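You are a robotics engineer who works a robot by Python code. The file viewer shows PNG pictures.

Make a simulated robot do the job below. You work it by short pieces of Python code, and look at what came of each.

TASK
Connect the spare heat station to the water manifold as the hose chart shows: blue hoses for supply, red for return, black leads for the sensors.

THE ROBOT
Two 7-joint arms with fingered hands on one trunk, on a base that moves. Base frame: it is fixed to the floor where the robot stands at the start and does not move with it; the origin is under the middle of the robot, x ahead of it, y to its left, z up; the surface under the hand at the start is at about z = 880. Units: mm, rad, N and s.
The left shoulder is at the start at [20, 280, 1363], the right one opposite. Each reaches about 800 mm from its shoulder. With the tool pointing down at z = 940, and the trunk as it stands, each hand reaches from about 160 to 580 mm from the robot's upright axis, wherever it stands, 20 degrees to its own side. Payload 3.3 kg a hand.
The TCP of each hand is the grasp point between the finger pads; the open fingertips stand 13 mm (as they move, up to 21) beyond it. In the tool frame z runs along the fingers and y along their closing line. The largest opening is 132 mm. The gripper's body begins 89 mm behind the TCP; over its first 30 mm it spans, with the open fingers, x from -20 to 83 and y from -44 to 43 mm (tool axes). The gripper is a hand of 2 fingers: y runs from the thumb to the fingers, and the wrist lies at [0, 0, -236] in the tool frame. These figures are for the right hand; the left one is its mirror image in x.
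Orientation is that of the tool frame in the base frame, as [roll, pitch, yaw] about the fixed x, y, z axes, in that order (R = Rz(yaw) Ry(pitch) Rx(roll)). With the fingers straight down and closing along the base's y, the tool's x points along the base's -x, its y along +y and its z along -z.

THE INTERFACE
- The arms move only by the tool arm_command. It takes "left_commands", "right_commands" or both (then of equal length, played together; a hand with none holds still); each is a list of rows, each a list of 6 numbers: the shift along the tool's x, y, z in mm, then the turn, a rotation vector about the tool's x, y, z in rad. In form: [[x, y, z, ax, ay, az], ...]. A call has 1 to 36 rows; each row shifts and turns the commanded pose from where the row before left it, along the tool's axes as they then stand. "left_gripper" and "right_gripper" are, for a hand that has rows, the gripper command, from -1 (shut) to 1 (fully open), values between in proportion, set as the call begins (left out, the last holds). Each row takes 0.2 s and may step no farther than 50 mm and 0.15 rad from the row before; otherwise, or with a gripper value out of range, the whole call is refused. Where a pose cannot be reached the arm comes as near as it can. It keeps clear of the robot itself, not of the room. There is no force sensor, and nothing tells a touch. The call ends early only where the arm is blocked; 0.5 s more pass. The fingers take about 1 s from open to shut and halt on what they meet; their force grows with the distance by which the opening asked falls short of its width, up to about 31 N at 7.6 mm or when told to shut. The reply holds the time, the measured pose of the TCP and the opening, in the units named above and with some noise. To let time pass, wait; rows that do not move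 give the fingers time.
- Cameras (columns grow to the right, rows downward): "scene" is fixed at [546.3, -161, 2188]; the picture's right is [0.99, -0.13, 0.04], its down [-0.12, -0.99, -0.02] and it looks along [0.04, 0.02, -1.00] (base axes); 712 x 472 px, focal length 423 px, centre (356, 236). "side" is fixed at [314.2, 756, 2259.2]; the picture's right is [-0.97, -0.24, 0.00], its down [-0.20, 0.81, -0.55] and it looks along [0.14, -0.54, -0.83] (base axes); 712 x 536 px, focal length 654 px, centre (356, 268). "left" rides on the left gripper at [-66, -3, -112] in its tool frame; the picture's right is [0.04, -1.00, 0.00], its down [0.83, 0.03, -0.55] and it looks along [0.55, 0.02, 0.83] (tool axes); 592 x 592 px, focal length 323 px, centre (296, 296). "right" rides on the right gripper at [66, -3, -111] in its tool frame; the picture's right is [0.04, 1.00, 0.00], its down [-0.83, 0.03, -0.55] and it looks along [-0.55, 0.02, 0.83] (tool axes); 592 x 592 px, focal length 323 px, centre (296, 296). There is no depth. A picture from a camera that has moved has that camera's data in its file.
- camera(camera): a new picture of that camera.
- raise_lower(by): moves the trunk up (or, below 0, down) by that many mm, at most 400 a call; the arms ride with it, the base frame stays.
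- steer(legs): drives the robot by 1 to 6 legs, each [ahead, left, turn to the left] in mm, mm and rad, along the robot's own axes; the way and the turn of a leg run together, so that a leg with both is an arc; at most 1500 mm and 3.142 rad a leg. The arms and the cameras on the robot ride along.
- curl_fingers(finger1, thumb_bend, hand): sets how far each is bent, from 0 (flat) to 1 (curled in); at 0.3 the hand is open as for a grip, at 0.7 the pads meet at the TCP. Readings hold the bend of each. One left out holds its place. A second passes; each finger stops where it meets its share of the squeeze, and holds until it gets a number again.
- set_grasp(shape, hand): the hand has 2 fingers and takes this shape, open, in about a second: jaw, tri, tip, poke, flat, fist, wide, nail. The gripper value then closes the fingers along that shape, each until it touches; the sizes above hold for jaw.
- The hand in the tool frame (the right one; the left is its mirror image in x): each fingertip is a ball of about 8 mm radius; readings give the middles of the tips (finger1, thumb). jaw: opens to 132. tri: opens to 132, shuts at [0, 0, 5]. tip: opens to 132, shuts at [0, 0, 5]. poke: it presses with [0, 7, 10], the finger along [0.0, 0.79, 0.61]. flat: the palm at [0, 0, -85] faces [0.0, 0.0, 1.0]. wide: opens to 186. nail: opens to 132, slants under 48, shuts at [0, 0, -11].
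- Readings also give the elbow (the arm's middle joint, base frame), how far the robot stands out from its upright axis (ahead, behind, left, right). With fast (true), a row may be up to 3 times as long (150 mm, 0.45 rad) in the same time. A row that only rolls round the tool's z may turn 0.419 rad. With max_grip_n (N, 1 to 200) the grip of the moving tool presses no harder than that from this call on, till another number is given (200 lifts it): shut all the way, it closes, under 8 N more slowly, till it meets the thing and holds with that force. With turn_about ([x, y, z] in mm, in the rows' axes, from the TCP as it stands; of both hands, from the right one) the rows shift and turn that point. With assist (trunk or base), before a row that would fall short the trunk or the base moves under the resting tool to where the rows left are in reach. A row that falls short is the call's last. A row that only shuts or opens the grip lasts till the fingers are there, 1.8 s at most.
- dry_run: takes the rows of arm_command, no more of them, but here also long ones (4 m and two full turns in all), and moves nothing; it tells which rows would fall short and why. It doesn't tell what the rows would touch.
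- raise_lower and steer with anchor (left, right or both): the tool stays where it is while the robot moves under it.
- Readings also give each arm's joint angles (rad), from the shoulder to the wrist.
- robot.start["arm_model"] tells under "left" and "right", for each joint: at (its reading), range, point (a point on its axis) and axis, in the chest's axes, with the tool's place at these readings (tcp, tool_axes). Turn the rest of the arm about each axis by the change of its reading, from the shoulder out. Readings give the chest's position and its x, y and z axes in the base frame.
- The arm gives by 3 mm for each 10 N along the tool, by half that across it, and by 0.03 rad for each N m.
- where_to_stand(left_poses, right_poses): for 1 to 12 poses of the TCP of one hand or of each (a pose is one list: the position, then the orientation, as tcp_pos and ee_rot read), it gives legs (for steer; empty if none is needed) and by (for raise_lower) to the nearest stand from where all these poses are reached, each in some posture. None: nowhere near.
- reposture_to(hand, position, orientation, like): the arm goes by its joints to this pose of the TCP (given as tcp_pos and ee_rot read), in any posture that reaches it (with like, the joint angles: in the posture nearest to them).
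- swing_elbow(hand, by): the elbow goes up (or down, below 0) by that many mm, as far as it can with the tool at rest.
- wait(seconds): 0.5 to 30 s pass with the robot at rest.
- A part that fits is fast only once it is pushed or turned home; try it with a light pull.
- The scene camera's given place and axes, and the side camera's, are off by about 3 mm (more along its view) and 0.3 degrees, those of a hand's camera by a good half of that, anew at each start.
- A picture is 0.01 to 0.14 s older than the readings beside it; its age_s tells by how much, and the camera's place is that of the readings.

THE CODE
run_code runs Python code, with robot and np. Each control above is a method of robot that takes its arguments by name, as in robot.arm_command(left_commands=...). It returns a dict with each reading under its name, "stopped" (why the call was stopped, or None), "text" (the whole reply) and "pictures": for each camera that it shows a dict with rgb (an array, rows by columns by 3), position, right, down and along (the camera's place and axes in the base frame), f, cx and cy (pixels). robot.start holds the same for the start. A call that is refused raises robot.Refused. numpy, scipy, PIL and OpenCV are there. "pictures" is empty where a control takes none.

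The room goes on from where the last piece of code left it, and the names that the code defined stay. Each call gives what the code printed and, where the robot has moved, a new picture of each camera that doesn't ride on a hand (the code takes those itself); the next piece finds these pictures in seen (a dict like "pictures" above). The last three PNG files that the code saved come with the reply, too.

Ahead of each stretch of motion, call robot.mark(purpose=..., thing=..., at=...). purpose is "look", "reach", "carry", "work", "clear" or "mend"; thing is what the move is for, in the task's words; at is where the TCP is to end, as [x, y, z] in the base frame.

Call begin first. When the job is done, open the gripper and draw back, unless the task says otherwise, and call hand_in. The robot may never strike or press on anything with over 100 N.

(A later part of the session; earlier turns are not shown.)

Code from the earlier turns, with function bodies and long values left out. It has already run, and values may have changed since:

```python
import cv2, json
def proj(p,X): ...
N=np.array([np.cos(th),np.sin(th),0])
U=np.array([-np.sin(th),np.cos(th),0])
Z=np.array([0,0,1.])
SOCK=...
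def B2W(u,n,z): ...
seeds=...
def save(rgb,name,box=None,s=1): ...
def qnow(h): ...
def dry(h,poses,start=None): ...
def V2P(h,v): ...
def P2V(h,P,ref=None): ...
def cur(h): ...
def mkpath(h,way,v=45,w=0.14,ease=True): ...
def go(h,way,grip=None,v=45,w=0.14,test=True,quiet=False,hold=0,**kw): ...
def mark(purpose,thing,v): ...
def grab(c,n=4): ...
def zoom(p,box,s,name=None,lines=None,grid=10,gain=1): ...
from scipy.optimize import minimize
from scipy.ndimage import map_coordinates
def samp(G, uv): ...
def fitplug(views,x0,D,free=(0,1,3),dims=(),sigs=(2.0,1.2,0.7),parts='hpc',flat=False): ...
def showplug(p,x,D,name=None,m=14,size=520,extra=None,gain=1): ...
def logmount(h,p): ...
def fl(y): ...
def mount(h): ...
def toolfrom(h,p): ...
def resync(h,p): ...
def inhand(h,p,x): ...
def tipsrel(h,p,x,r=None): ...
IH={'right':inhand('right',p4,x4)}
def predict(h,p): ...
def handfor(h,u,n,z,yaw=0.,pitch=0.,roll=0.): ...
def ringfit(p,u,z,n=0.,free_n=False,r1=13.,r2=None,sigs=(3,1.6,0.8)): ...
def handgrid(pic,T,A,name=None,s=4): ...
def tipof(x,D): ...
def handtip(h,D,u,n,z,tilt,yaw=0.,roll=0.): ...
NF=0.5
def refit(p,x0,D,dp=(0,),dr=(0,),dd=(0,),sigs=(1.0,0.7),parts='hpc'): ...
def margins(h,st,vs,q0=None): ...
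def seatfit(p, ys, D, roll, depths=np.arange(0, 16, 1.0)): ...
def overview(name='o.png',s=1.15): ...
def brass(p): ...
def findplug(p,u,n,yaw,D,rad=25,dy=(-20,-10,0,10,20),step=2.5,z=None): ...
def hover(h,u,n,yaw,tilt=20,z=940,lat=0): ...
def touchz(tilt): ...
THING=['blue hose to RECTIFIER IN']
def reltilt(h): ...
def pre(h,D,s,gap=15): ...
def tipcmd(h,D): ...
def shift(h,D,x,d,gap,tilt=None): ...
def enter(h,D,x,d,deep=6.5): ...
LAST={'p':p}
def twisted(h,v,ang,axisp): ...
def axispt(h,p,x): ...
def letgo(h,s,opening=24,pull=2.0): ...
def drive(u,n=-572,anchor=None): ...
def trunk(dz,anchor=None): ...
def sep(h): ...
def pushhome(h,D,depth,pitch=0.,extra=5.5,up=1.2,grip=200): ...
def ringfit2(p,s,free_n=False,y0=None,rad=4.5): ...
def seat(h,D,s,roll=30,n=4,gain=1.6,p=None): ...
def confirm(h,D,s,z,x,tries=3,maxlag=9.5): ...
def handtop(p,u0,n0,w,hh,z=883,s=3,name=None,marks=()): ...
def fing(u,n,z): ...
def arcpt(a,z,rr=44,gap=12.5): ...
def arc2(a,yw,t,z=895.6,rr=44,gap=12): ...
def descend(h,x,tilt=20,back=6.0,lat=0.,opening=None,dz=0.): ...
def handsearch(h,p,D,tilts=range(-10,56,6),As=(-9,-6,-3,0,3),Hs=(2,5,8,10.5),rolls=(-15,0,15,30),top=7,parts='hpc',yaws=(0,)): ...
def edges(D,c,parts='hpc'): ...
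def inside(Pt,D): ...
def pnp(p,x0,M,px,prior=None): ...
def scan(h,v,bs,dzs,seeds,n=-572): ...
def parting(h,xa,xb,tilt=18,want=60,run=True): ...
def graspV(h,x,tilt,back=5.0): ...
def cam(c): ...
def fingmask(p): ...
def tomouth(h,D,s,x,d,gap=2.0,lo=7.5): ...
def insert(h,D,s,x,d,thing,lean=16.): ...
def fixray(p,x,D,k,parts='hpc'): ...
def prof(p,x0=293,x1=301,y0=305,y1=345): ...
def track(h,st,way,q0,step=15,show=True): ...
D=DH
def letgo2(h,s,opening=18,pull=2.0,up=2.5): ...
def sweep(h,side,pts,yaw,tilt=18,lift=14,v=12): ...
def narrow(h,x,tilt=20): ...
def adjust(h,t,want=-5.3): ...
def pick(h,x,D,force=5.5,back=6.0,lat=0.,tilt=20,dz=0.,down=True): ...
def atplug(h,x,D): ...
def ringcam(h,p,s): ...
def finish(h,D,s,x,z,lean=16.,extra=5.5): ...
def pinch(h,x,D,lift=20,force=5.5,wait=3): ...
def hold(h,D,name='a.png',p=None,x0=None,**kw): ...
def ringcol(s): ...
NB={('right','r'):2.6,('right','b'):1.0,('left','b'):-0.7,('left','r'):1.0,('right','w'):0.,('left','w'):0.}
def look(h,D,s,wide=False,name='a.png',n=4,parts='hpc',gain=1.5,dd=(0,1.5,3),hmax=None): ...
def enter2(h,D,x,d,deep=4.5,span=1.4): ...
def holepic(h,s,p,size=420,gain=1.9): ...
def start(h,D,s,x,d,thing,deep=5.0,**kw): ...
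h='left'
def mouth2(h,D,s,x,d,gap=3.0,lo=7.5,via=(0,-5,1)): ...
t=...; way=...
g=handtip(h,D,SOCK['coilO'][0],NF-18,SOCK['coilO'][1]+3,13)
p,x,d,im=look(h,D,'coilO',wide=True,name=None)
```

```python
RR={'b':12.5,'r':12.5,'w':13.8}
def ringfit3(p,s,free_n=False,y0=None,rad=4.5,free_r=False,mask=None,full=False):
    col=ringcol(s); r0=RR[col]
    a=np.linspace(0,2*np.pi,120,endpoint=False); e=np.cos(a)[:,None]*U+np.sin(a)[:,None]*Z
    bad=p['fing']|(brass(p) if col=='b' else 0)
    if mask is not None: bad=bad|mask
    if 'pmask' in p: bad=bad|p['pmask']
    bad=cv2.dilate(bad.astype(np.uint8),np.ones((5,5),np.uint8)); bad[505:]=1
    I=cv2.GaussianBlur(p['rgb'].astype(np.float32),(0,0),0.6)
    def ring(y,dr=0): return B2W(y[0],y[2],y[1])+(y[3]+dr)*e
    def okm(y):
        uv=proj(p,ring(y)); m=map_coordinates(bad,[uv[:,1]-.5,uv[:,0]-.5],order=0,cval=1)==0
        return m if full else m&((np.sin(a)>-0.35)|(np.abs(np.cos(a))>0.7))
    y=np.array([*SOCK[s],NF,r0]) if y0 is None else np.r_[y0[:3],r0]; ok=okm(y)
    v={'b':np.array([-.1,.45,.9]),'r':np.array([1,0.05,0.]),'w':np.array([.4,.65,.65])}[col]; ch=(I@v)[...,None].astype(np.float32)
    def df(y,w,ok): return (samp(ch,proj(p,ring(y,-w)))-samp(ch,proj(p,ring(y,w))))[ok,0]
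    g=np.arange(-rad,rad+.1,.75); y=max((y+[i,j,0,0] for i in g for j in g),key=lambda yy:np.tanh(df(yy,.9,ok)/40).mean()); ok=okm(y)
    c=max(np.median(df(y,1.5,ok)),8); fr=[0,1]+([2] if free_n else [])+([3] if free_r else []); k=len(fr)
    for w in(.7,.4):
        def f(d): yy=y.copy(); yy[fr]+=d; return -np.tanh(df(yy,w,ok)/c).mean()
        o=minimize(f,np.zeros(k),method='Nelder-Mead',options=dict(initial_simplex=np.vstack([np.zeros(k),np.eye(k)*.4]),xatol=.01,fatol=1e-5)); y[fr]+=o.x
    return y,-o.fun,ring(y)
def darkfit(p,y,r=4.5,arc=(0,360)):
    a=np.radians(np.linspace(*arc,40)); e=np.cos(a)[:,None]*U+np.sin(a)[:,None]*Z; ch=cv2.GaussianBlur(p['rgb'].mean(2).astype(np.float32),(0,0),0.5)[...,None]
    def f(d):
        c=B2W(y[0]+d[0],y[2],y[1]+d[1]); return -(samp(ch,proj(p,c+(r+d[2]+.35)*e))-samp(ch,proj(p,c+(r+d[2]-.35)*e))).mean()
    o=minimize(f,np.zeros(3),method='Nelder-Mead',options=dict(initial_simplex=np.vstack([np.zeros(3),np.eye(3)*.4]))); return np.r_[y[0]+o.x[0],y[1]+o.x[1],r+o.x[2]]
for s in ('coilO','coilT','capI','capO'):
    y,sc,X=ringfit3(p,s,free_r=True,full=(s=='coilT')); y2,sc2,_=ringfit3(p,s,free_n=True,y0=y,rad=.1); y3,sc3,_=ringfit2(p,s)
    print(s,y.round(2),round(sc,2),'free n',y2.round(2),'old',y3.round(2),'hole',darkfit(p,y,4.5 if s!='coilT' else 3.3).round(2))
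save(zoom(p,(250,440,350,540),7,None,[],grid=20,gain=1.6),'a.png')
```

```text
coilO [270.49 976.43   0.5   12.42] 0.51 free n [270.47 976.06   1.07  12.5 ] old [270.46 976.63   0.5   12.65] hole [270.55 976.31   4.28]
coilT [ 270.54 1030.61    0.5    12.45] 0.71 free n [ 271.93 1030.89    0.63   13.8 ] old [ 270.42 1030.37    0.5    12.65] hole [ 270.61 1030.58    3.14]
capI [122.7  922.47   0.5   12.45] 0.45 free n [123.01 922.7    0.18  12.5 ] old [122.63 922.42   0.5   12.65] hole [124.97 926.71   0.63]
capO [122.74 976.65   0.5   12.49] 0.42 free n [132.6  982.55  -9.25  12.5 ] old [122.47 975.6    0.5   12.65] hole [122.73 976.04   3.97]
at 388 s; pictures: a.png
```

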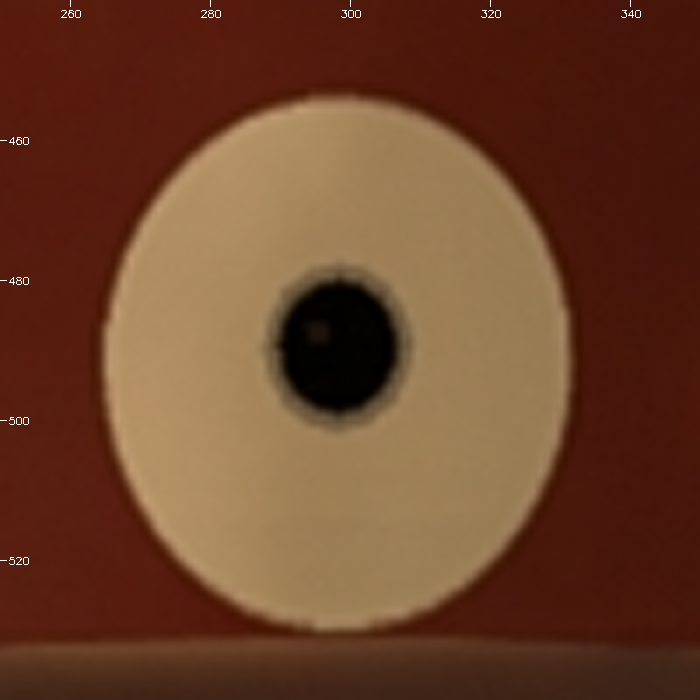

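```python
RR['w']=12.5; ringfit_old=ringfit2
def ringfit2(p,s,free_n=False,y0=None,rad=4.5): return ringfit3(p,s,free_n=free_n,y0=y0,rad=rad)
NB={k:0. for k in NB}
def look(h,D,s,wide=False,name='a.png',n=4,parts='hpc',gain=1.5,dd=(0,1.5,3),hpin=None):
    cam(h); p=fingmask(grab(h,n)); x0=predict(h,p); tv=P2V(h,toolfrom(h,p))
    res=refit(p,x0,D,(0,),(0,),dd if h=='left' else (-1.5,0,1.5),parts=parts)
    if wide: rt=tv[4]-x0[4]; res+=handsearch(h,p,D,tilts=np.arange(max(-12,rt-24),min(44,rt+13),6),parts=parts,top=5); res.sort(key=lambda a:-a[0])
    s_,x=res[0]; h0=np.mean(tipsrel(h,p,x),0)[2]; x[5]=(x[5]+30)%60-30
    if hpin is None and sep(h)<26.3 and abs(x[5]-tv[5])<8 and h0>2.5: hpin=4.6
    k=float(np.clip((hpin-h0)/0.8,-4,2)) if hpin is not None else (-1.2 if h=='left' else 0.)
    x=fixray(p,x,D,k,parts)
    x[5]=(x[5]+30)%60-30; IH[h]=inhand(h,p,x)
    ys,sc,X=ringfit2(p,s,rad=6); y2,sc2,_=ringfit2(p,s,free_n=True,y0=ys,rad=0.1)
    hole=np.array([ys[0],ys[2],ys[1]]); r_=B2W(*hole)-p['position']; LAST['ray']=np.array([r_@U,r_@N,r_[2]])/(r_@N)
    dn=y2[2]-NF
    if abs(dn)<3.5: hole=hole+LAST['ray']*dn*0.6
    d=tipof(x,D)-hole; LAST['p']=p
    print('score %.2f tip-hole'%s_,d.round(1),'off ray',(d-LAST['ray']*d[1])[[0,2]].round(1),'yaw %.1f pitch %.1f roll %.0f rel %.1f'%(x[3],x[4],x[5],tv[4]-x[4]),'tips',np.mean(tipsrel(h,p,x),0).round(1),'raw h %.1f'%h0,'ring',ys[:2].round(1),round(y2[2],1),round(sc,2),'hand',tv.round(1))
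    im=showplug(p,x,D,size=420,m=30,extra=[(X,(255,255,0))],gain=gain)
    if name: save(im,name)
    return p,x,d,im
p,x,d,im=look(h,D,'coilO',name=None)
p,x,z=start(h,D,'coilO',x,d,THING[0],lo=5)
```

```text
score 0.85 tip-hole [  1.9 -19.3   3.5] off ray [ 1.1 -8.4] yaw -0.7 pitch 11.1 roll -0 rel 2.0 tips [-4.1 -0.5  4.6] raw h 4.3 ring [270.5 976.4] 1.1 0.51 hand [271.7 -46.7 967.1  -0.5  13.1   0. ]
score 0.83 tip-hole [-0.1 -3.7  1.6] off ray [-0.1 -1.4] yaw 0.4 pitch 5.4 roll 0 rel 1.7 tips [-3.9 -0.3  4.6] raw h 4.4 ring [269.7 978.5] 2.0 0.53 hand [268.7 -31.4 969.6   0.4   7.2  -0. ]
left 7 rows; cmd [268.1 -23.7 967.4   0.4   6.9   0. ] err [ 0.3   0.63  1.02 -0.1   0.23  0.26] w 6.4 q [ 1.76 -0.21 -2.35  0.58 -1.11  0.66  0.93]
depth 3.0 yaw 0.0 pitch 0.2 roll 1 score 0.72 tips [-1.9  0.2  1.4] ring [269.8 977.9] 0.51 hand [269.  -23.2 968.4   0.3   7.    0.1]
at 391 s; pictures: scene, side, a.png
```

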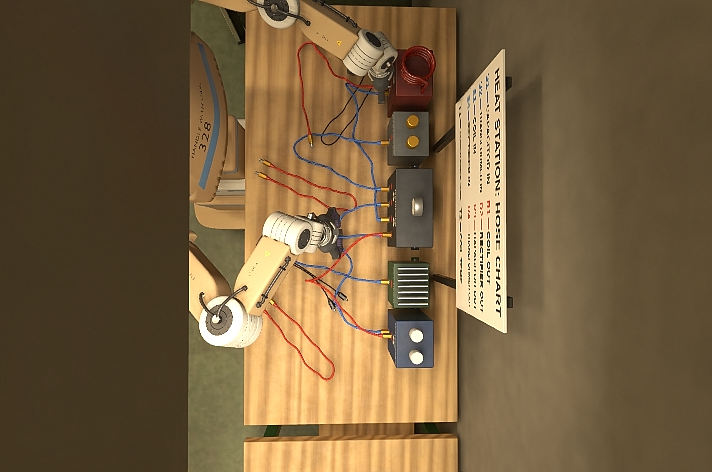

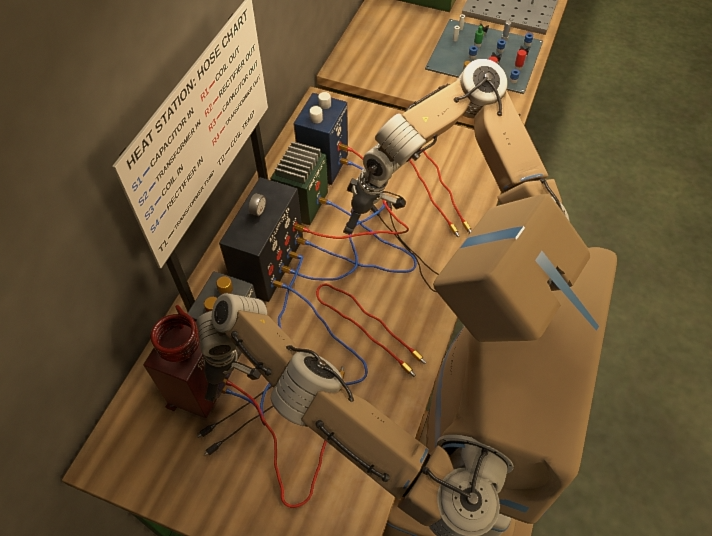

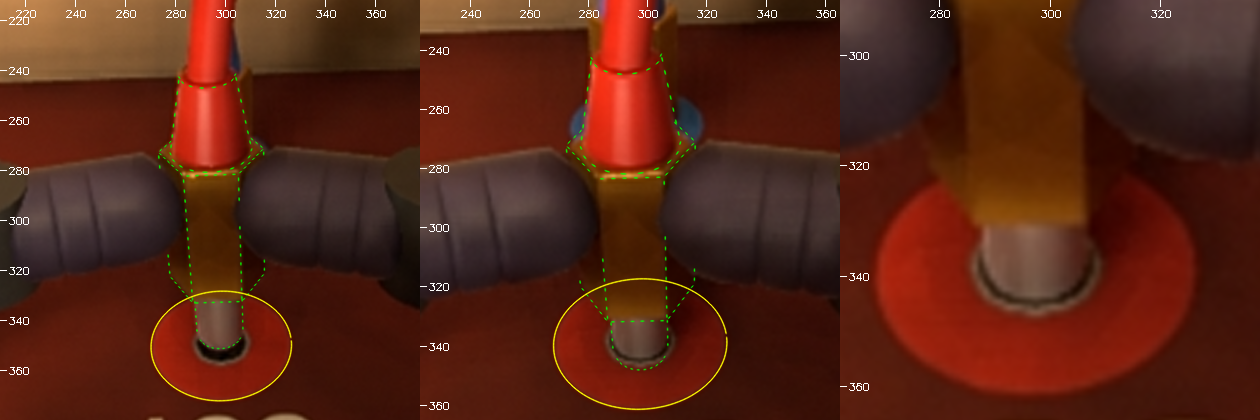

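```python
z[2]=2.0
ok,x,z=finish(h,D,'coilO',x,z,lean=16)
```

```text
depth 4.0 yaw -1.6 pitch 1.4 roll -1 score 0.78 tips [-2.6  0.5  2.6] ring [269.  976.7] 0.53 hand [269.1 -21.4 968.    0.3  15.8   0.1]
left 8 rows; cmd [268.1  -5.6 971.3   0.4  16.    0. ] err [ 1.06 -5.57 -0.89 -0.35 -0.53  0.25] w 4.0 q [ 1.78 -0.05 -2.09  0.87 -1.12  0.26  0.99]
depth 13.8 yaw 0.5 pitch 0.1 roll -0 score 0.80 tips [-2.2  0.7  3. ] ring [269.8 976.8] 0.58 hand [269.1 -11.3 969.1   0.3  15.4   0.2]
left 2 rows; cmd [268.3  -3.4 971.3   0.4  16.    0. ] err [ 0.92 -7.28 -0.63 -0.35 -0.64  0.25] w 4.1 q [ 1.77 -0.06 -2.09  0.85 -1.12  0.27  0.98]
depth 14.0 yaw 0.4 pitch -0.6 roll -1 score 0.79 tips [-2.1  0.7  3.2] ring [269.8 976.6] 0.58 hand [269.1 -10.9 969.3   0.3  15.4   0. ]
HOME
at 395 s; pictures: scene, side, a.png
```

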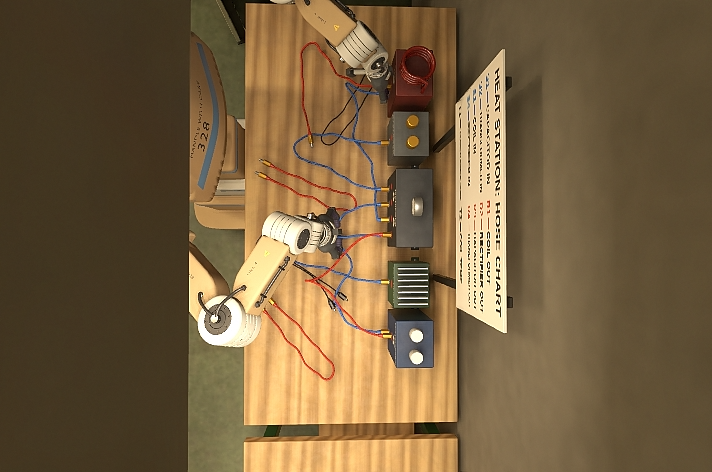

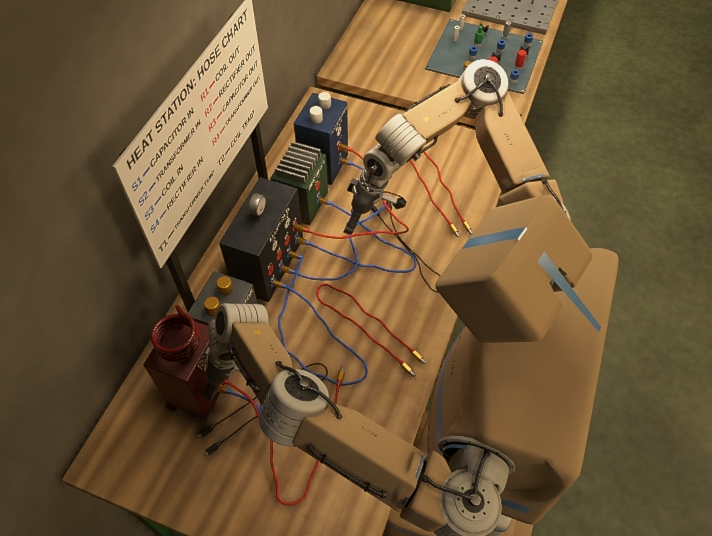

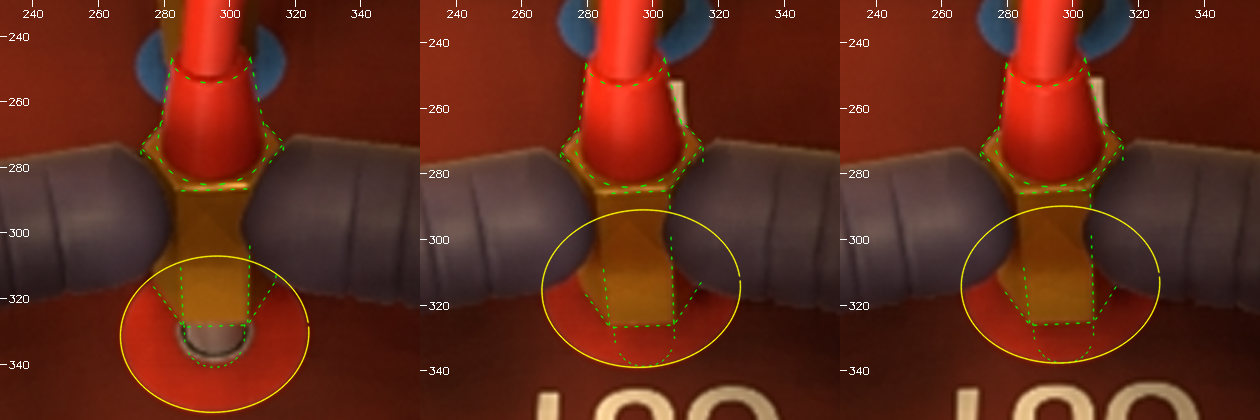

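```python
g=letgo2(h,'coilO',opening=24,up=1.0)
go(h,[g+[0,-8,22,0,0,0],[271,-110,1045,-20,16,0]],v=30)
THING[0]='red hose plug for R1'; hv=hover(h,137,-237,-82,15,945); mark('reach',THING[0],hv)
drive(-3)
go(h,[[137,-190,1005,-60,15,0],hv],v=40)
p=fingmask(grab(h,4)); x,s=findplug(p,137,-237,-82,D,rad=14); x2,_,s2=fitplug([p],x,D,free=(0,1,2,3,4,5),sigs=(1.5,1.,.7)); print(x.round(1),s,x2.round(1),s2)
save(np.hstack([showplug(p,x2,D,size=592,m=60,gain=1.3),np.clip(p['rgb']*1.3,0,255).astype(np.uint8)]),'a.png')
```

```text
pull: hand moved [0.7 0.1 0.4] lag 2.6
sep 40.8 err [ 0.9 -0.4  2.1]
left 6 rows; cmd [ 271. -110. 1045.  -20.   16.    0.] err [ 1.45  1.03 -0.3   0.05  0.1  -0.02] w 24.8 q [ 1.99  0.3  -1.84  1.66 -1.23  0.13  1.02]
stand [  -8.32 -574.64 -108.     -0.01]
left 10 rows; cmd [ 135.  -236.7  945.   -82.    15.     0. ] err [-2.39 -1.04  0.8   0.24 -0.39  0.03] w 24.8 q [ 1.82  0.52 -1.94  2.1  -1.    0.01  0.13]
[ 133.9 -235.5  886.8  -79.1    0.    17.9] 0.7505498723379925 [ 135.6 -235.7  888.7  -79.9   -7.2   17.8] 0.864503281111086
at 405 s; pictures: scene, side, a.png
```

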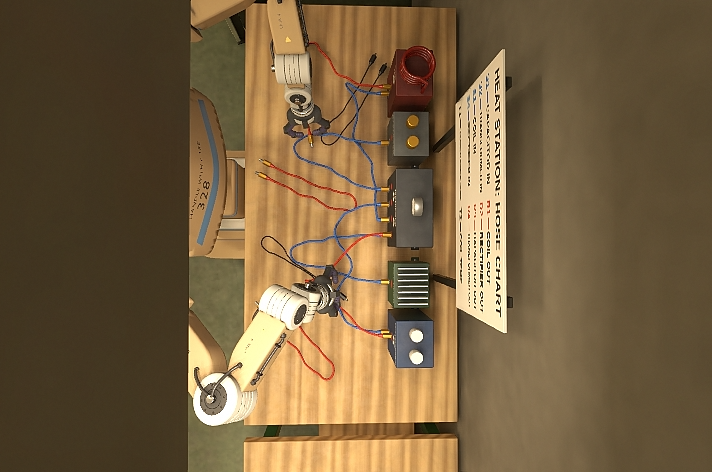

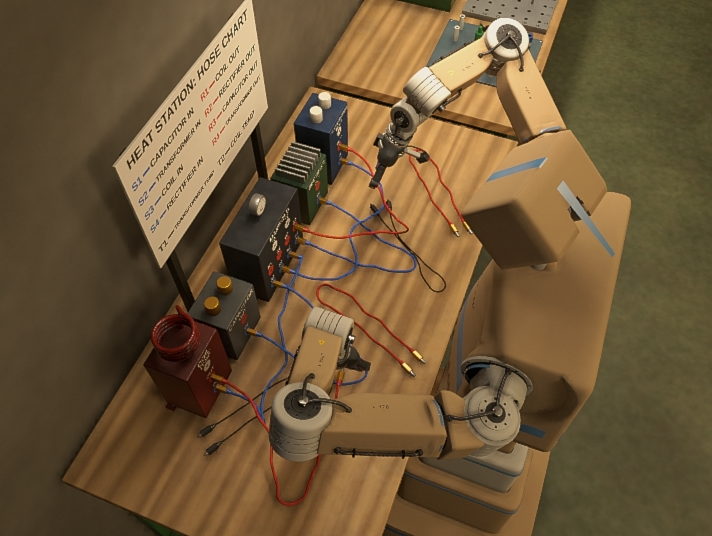

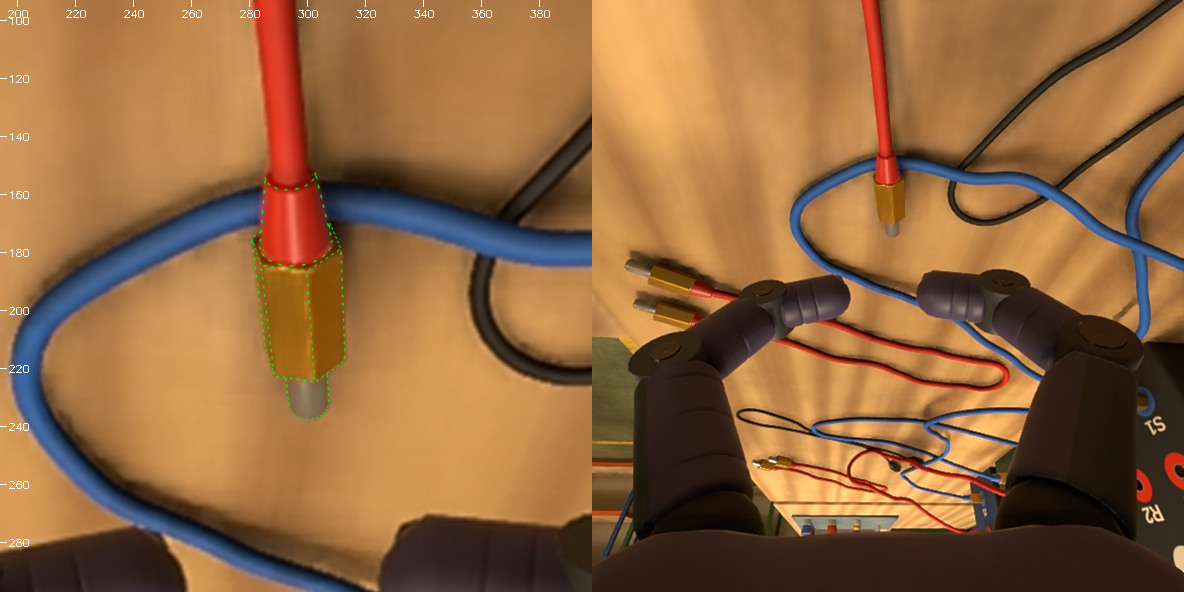

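```python
x=x2.copy()
descend(h,x,tilt=15,back=4.0,lat=-0.5)
x1,t,im=atplug(h,x,D); p=grab(h,2)
save(np.hstack([cv2.resize(im,(592,592)),np.clip(p['rgb']*1.3,0,255).astype(np.uint8)]),'a.png')
```

```text
left 5 rows; cmd [ 136.6 -236.3  877.4  -79.9   15.     0. ] err [-3.3   0.91  2.88 -0.12 -0.27  0.31] w 24.8 q [ 1.66  0.49 -2.04  2.   -0.88 -0.14  0.04]
at plug [ 137.  -234.6  888.7  -79.3   -7.    16.8] 0.82 tips [-1.1 -0.9  1.4] (free [-0.3 -0.9  0.8] 0.82 ) z 880.3 [[0.1, 21.0, -11.1], [-0.1, -21.4, -12.1]]
at 407 s; pictures: scene, side, a.png
```

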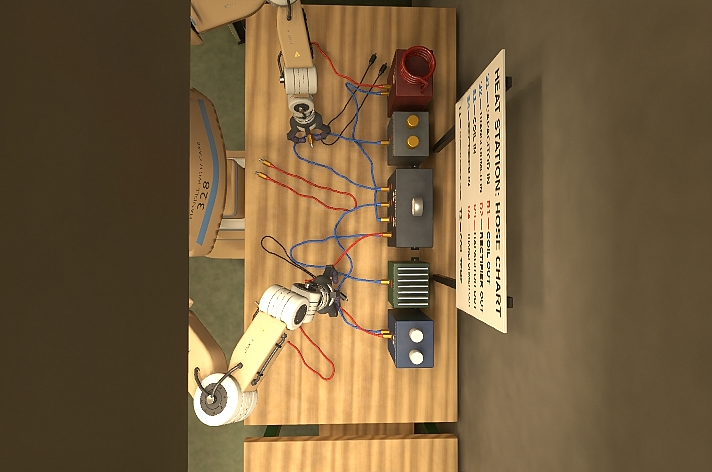

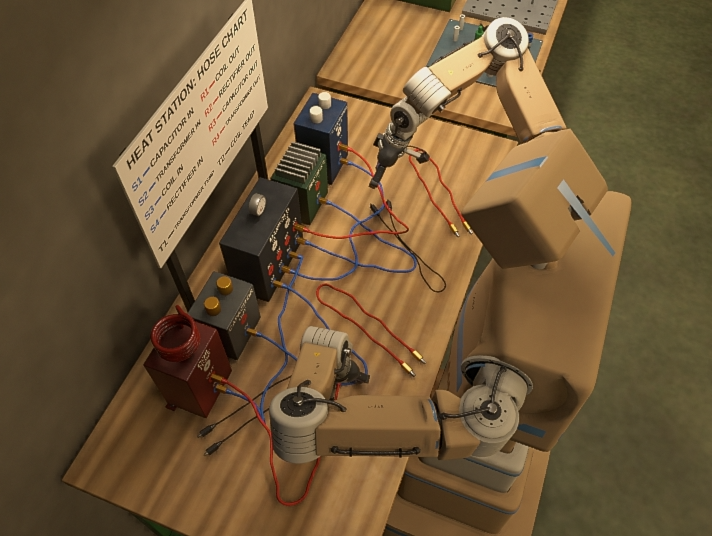

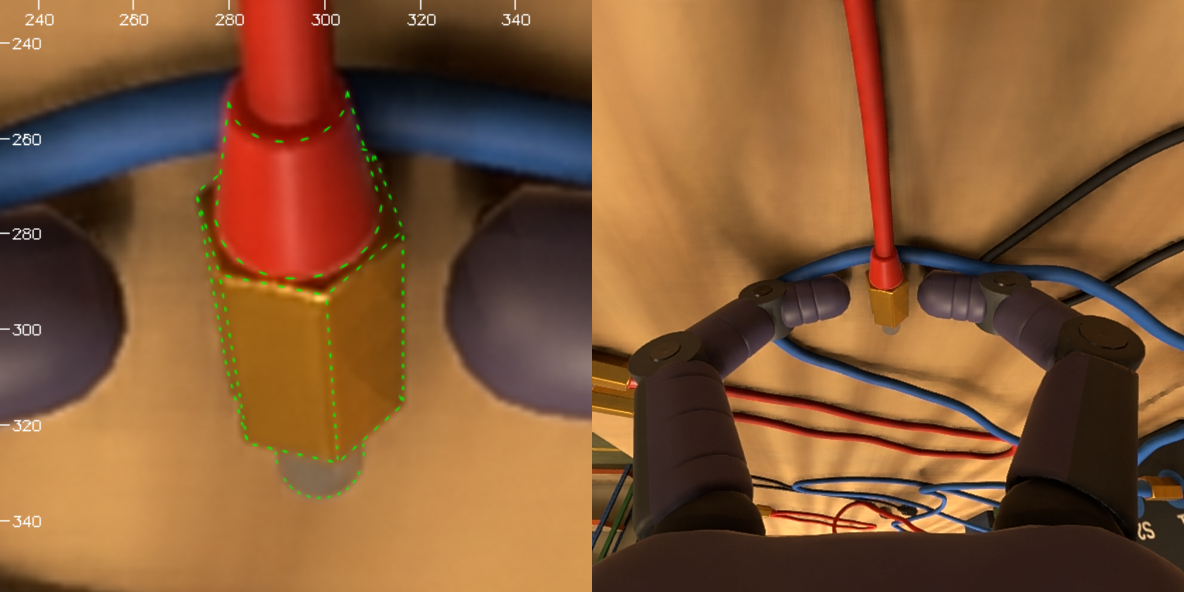

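```python
adjust(h,t,want=-4.0); x1,t,im0=atplug(h,x1,D)
assert -7<t[0]<-1 and t[2]<4
p,x,im=pinch(h,x1,D); save(np.hstack([im0,im]),'a.png')
```

```text
at plug [ 134.7 -233.1  888.7  -76.1   -6.9    4. ] 0.79 tips [-5.  -0.9  0.7] (free [-5.6 -0.8  1.1] 0.79 ) z 879.2 [[-0.3, 19.2, -11.5], [0.0, -20.5, -11.0]]
sep [31.8, 26.7] 26.3
held: plug [ 133.5 -230.2  906.2  -76.5   -7.   -24.4] score [0.96, 0.96, 0.96] rel tilt [21.4, 21.4, 21.5] rel yaw 3.2 tips [-9.   0.3  2.2]
at 410 s; pictures: scene, side, a.png
```

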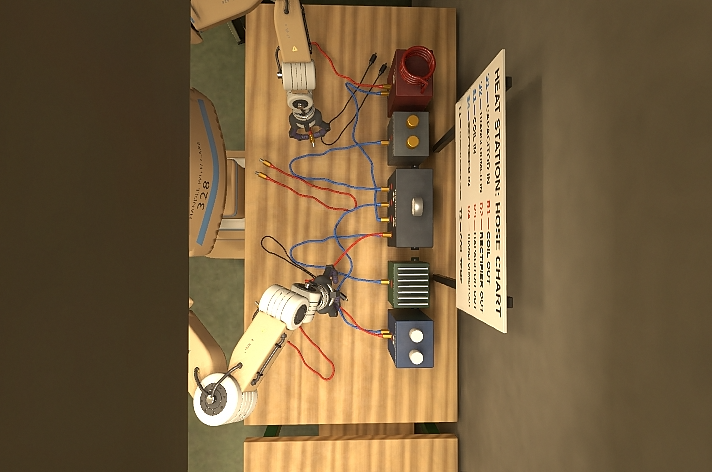

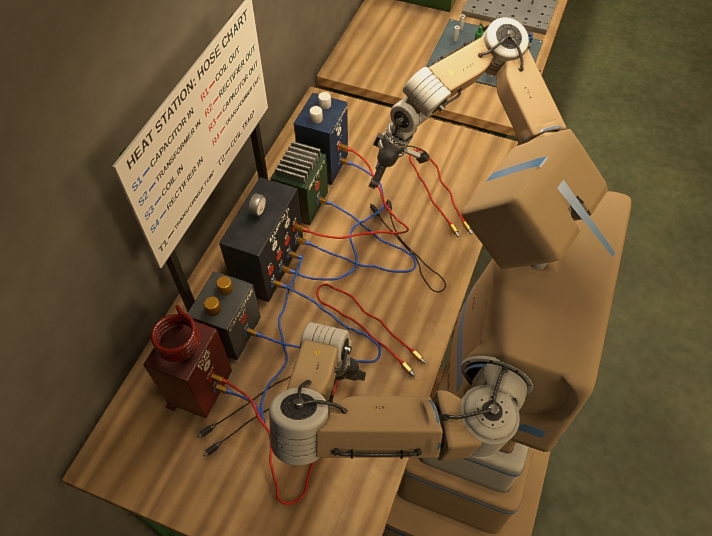

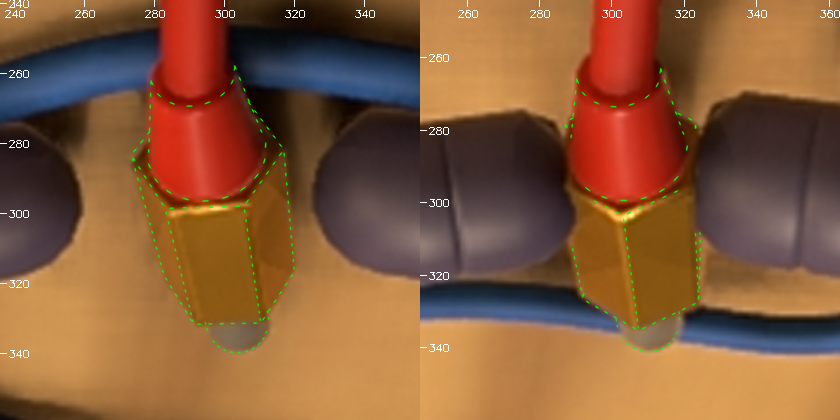

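```python
g=handtip(h,D,SOCK['R1'][0],NF-18,SOCK['R1'][1]+1,16); mark('carry',THING[0],g)
go(h,[[135,-225,950,-72,15,0],[138,-170,1010,-35,15,0]],v=30,w=0.12,grip=-1,max_grip_n=15)
drive(-165)
go(h,[[-18,-100,985,-8,16,0],g+[0,-8,2,0,0,0],g],v=28,w=0.12)
p,x,d,im=look(h,D,'R1',wide=True,name=None)
save(np.hstack([cv2.resize(im,(592,592)),np.clip(p['rgb']*1.4,0,255).astype(np.uint8)]),'a.png'); overview()
```

```text
left 10 rows; cmd [ 138. -170. 1010.  -35.   15.    0.] err [-3.36 -1.1  -0.5   0.18 -0.1   0.31] w 6.2 q [ 1.96  0.42 -1.85  1.98 -1.17  0.04  0.96]
stand [-165.17 -569.26 -107.     -0.  ]
left 7 rows; cmd [-24.  -49.2 972.2  -3.2  16.    0. ] err [ 2.02 -1.24  1.33  0.15 -0.13  0.14] w 6.1 q [ 1.81  0.17 -1.93  1.31 -1.19  0.04  1.11]
score 0.84 tip-hole [  2.7 -20.5   2.8] off ray [ 1.6 -9.3] yaw -1.1 pitch -6.7 roll -26 rel 22.5 tips [-7.2  0.5  0.4] raw h 1.1 ring [-20.9 975.9] 1.2 0.47 hand [-22.1 -49.7 972.3  -3.1  15.7  -0.1]
at 416 s; pictures: scene, side, a.png, o.png
```

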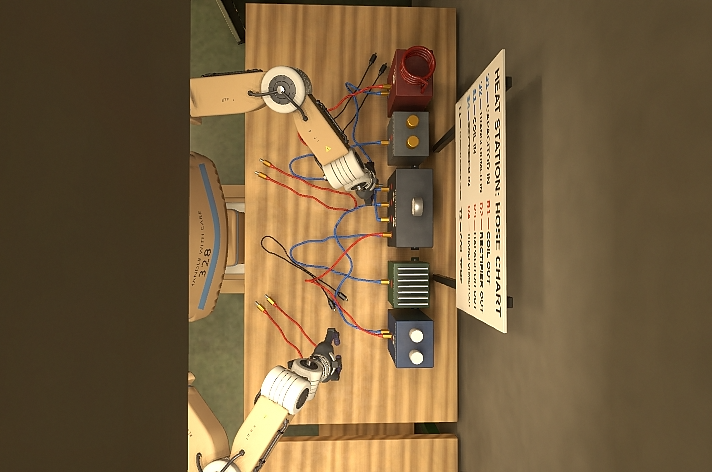

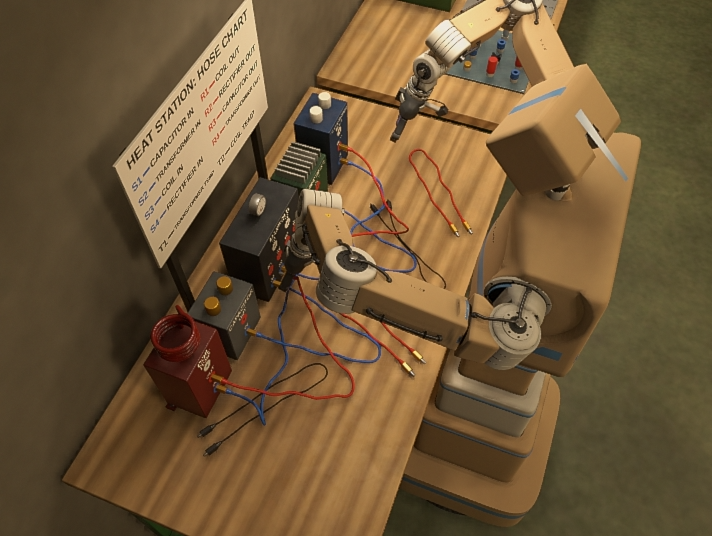

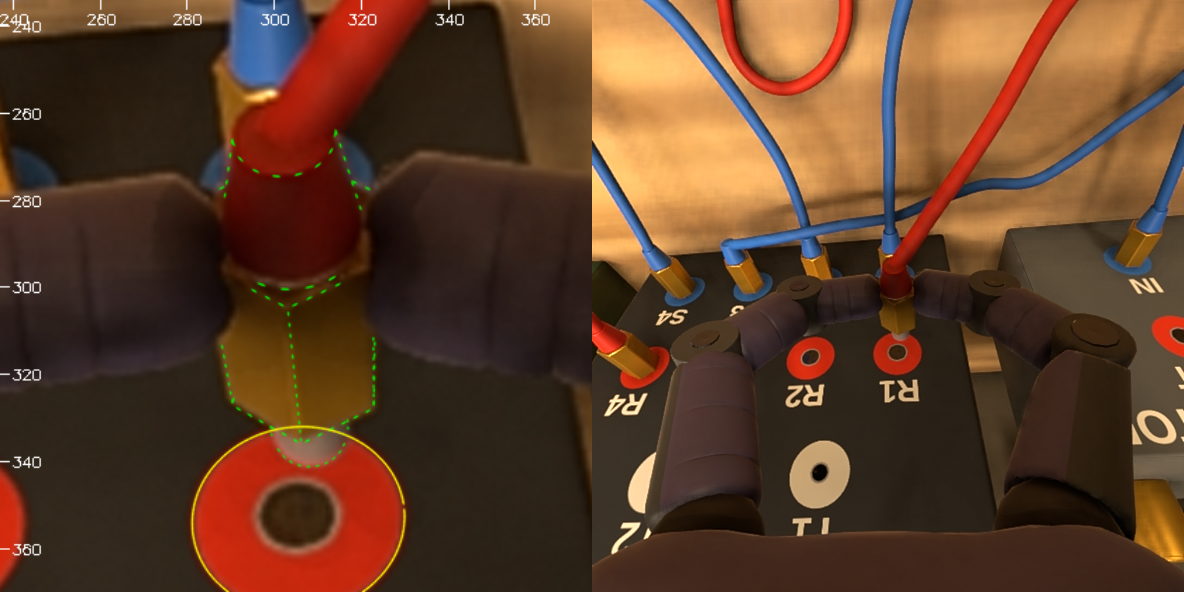

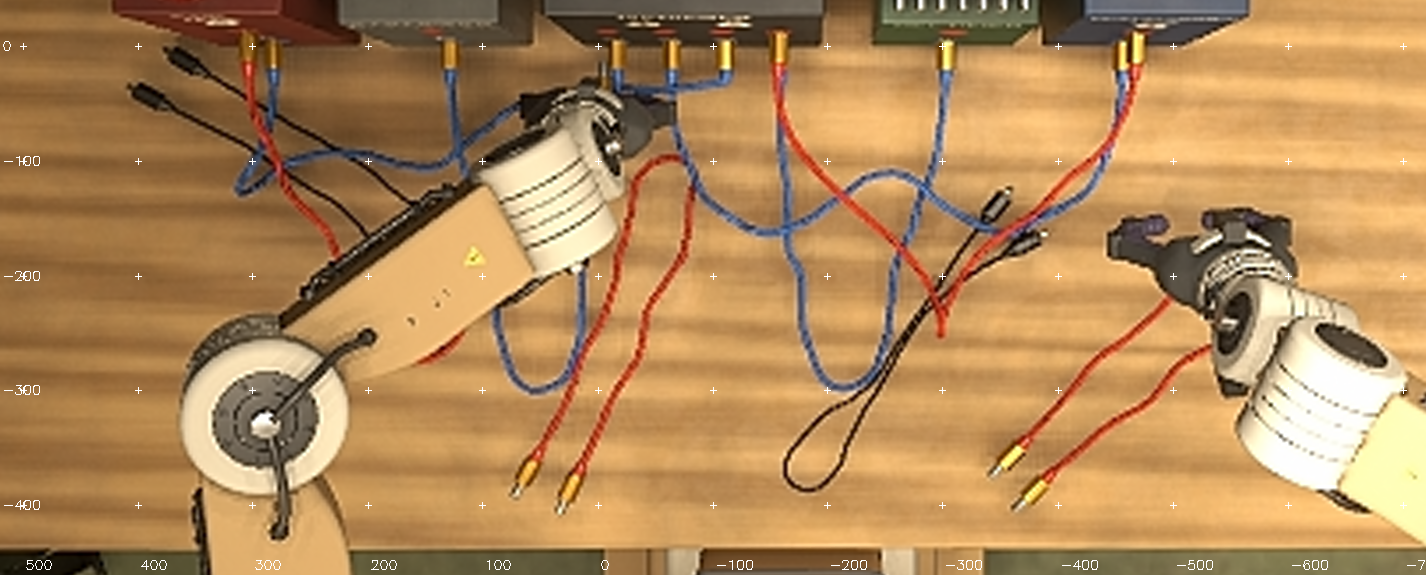

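```python
p,x,z=start(h,D,'R1',x,d,THING[0],lo=5)
```

```text
score 0.87 tip-hole [ 0.8 -5.4  2. ] off ray [ 0.7 -0.7] yaw 0.5 pitch -1.0 roll -27 rel 23.9 tips [-4.2  0.3 -1. ] raw h -0.5 ring [-20.6 978.2] 1.7 0.51 hand [-24.5 -30.1 968.8  -2.   22.9  -0.1]
left 7 rows; cmd [-28.1 -20.3 964.8  -2.   22.7   0. ] err [ 3.01 -2.33 -0.4  -0.1   0.12  0.14] w 6.1 q [ 1.78  0.16 -1.97  1.3  -1.09 -0.07  1.13]
depth 3.0 yaw 0.7 pitch -2.1 roll -19 score 0.82 tips [-1.6 -0.1 -2.2] ring [-20.6 977.8] 0.52 hand [-25.6 -19.8 966.1  -2.1  22.7   0.2]
at 419 s; pictures: scene, side, a.png
```

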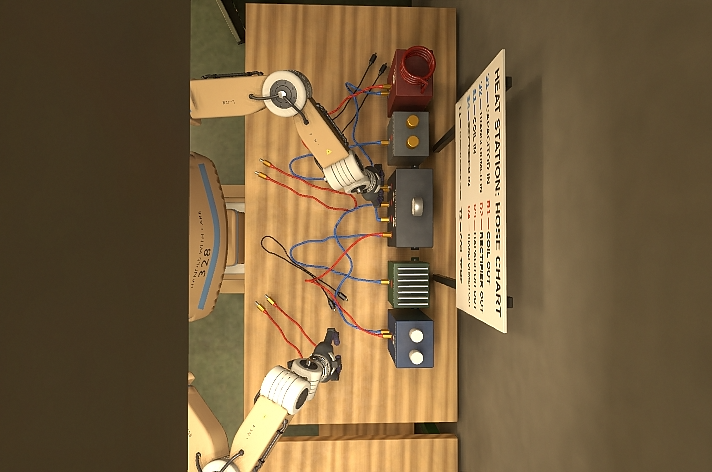

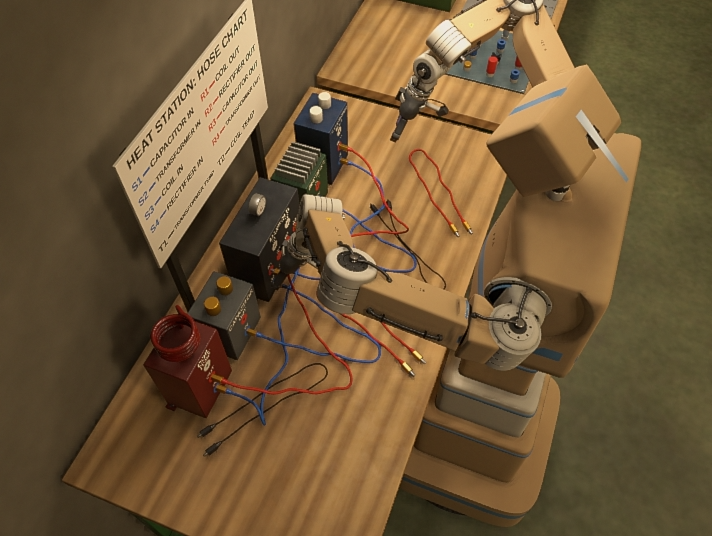

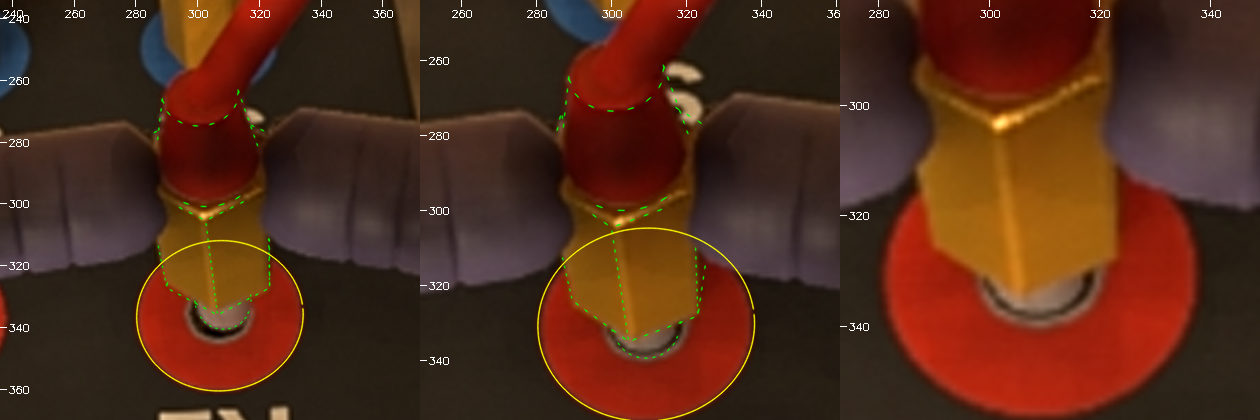

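```python
z[2]=0.0
ok,x,z=finish(h,D,'R1',x,z,lean=16)
```

```text
depth 5.5 yaw 1.7 pitch 0.1 roll -17 score 0.77 tips [-4.8 -0.2 -0.8] ring [-21.  976.3] 0.54 hand [-26.2 -20.7 964.7  -2.1  22.7  -0. ]
left 7 rows; cmd [-27.8  -5.6 967.3  -2.   22.7   0. ] err [ 2.38 -6.77 -2.63 -0.07 -0.16  0.08] w 6.0 q [ 1.78  0.12 -1.99  1.2  -1.08 -0.03  1.07]
depth 14.4 yaw 1.4 pitch -3.1 roll -17 score 0.76 tips [-3.  -0.3 -0.5] ring [-20.6 977.8] 0.56 hand [-25.5  -9.9 966.6  -2.1  22.5   0.1]
left 2 rows; cmd [-27.3  -3.4 966.2  -2.   22.7   0. ] err [ 1.77 -6.24 -0.15 -0.14 -0.16  0.19] w 5.9 q [ 1.77  0.12 -1.99  1.18 -1.08 -0.03  1.07]
depth 14.2 yaw 1.4 pitch -1.5 roll -17 score 0.75 tips [-3.4 -0.3 -0.3] ring [-21.2 976.6] 0.57 hand [-26.  -10.4 965.2  -2.2  22.4   0.1]
HOME
at 422 s; pictures: scene, side, a.png
```

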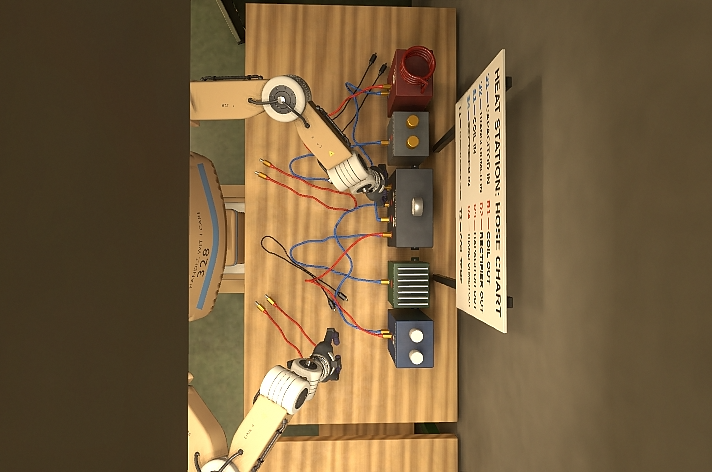

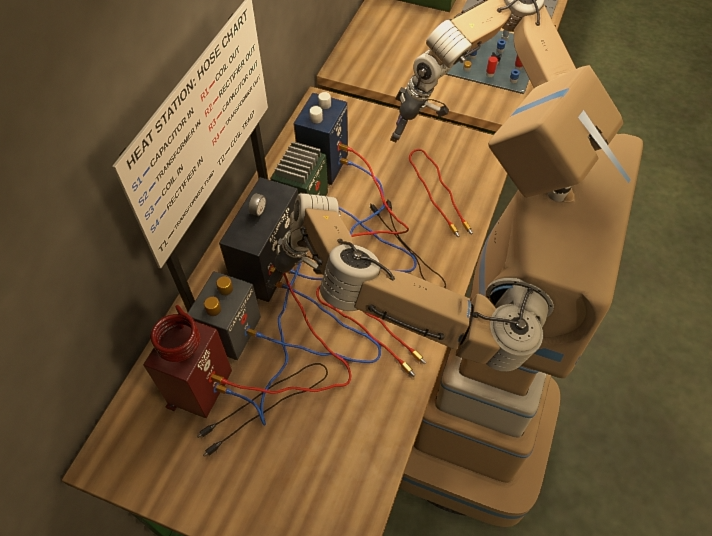

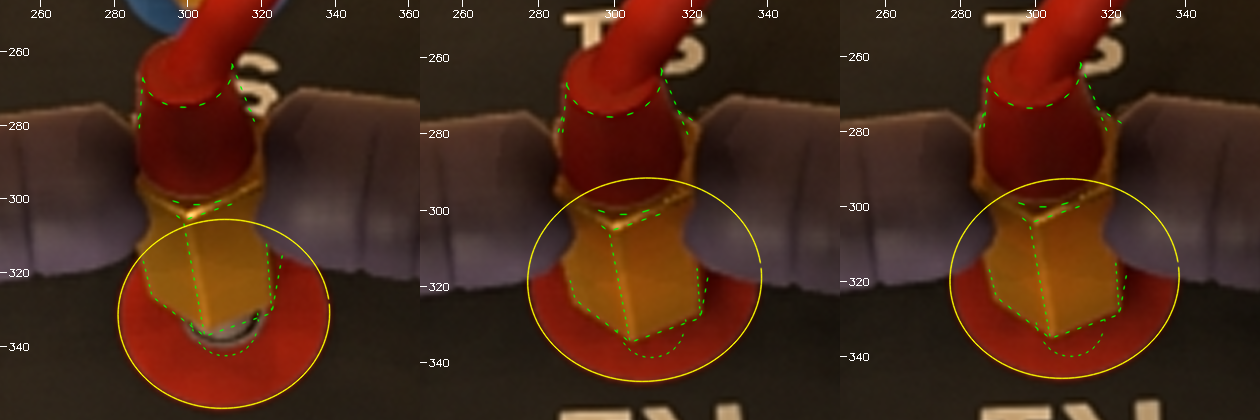

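```python
g=letgo2(h,'R1',opening=28,up=1.0)
go(h,[g+[2,-8,22,0,0,0],[0,-120,1045,-25,18,0]],v=30)
overview()
sd=seeds['left']+[qnow('left'),[2.34,0.46,-1.68,2.28,-0.97,0.8,-0.45]]
for v in ([5,-385,880,-140,15,0],[15,-388,880,-160,15,0],[25,-388,880,-180,15,0],[25,-388,880,-200,15,0],[70,-365,880,90,15,0]):
    print(v); q_=scan('left',v,[-280,-240,-165,-100,-40,20],[-105,-40],sd); print(q_[0,2].round(2))
```

```text
pull: hand moved [ 0.1 -3.5 -0.8] lag -1.0
sep 44.6 err [ 1.4 -0.3 -0.5]
left 6 rows; cmd [  -0. -120. 1045.  -25.   18.    0.] err [ 2.34  0.48 -0.3  -0.    0.22  0.14] w 29.5 q [ 2.    0.48 -1.84  1.85 -1.2   0.08  0.96]
[5, -385, 880, -140, 15, 0]
   b   -280  -240  -165  -100   -40    20
-105   0.15  0.13  0.17  0.28  0.44  0.26
 -40   0.34  0.32  0.36  0.47  0.46  0.27
[ 1.59  0.51 -2.05  2.34 -1.   -0.14 -0.72]
[15, -388, 880, -160, 15, 0]
   b   -280  -240  -165  -100   -40    20
-105   0.17  0.16  0.21  0.33  0.41  0.22
 -40   0.36  0.35  0.40  0.45  0.41  0.22
[ 1.63  0.45 -2.08  2.3  -1.02 -0.05 -1.03]
[25, -388, 880, -180, 15, 0]
   b   -280  -240  -165  -100   -40    20
-105   0.18  0.18  0.24  0.37  0.34  0.17
 -40   0.34  0.36  0.40  0.41  0.34  0.16
[ 1.66  0.37 -2.12  2.27 -1.05  0.   -1.33]
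[25, -388, 880, -200, 15, 0]
   b   -280  -240  -165  -100   -40    20
-105   0.16  0.17  0.27  0.41  0.25  0.09
 -40   0.31  0.33  0.37  0.38  0.24  0.08
[ 1.69  0.24 -2.14  2.25 -1.07  0.03 -1.58]
[70, -365, 880, 90, 15, 0]
   b   -280  -240  -165  -100   -40    20
-105   0.03  0.04  0.14  0.26  0.12  0.00
 -40   0.04  0.14  0.25  0.27  0.12  0.00
[ 1.76  0.06 -2.26  2.37 -1.16 -0.17 -2.52]
at 426 s; pictures: scene, side, o.png
```

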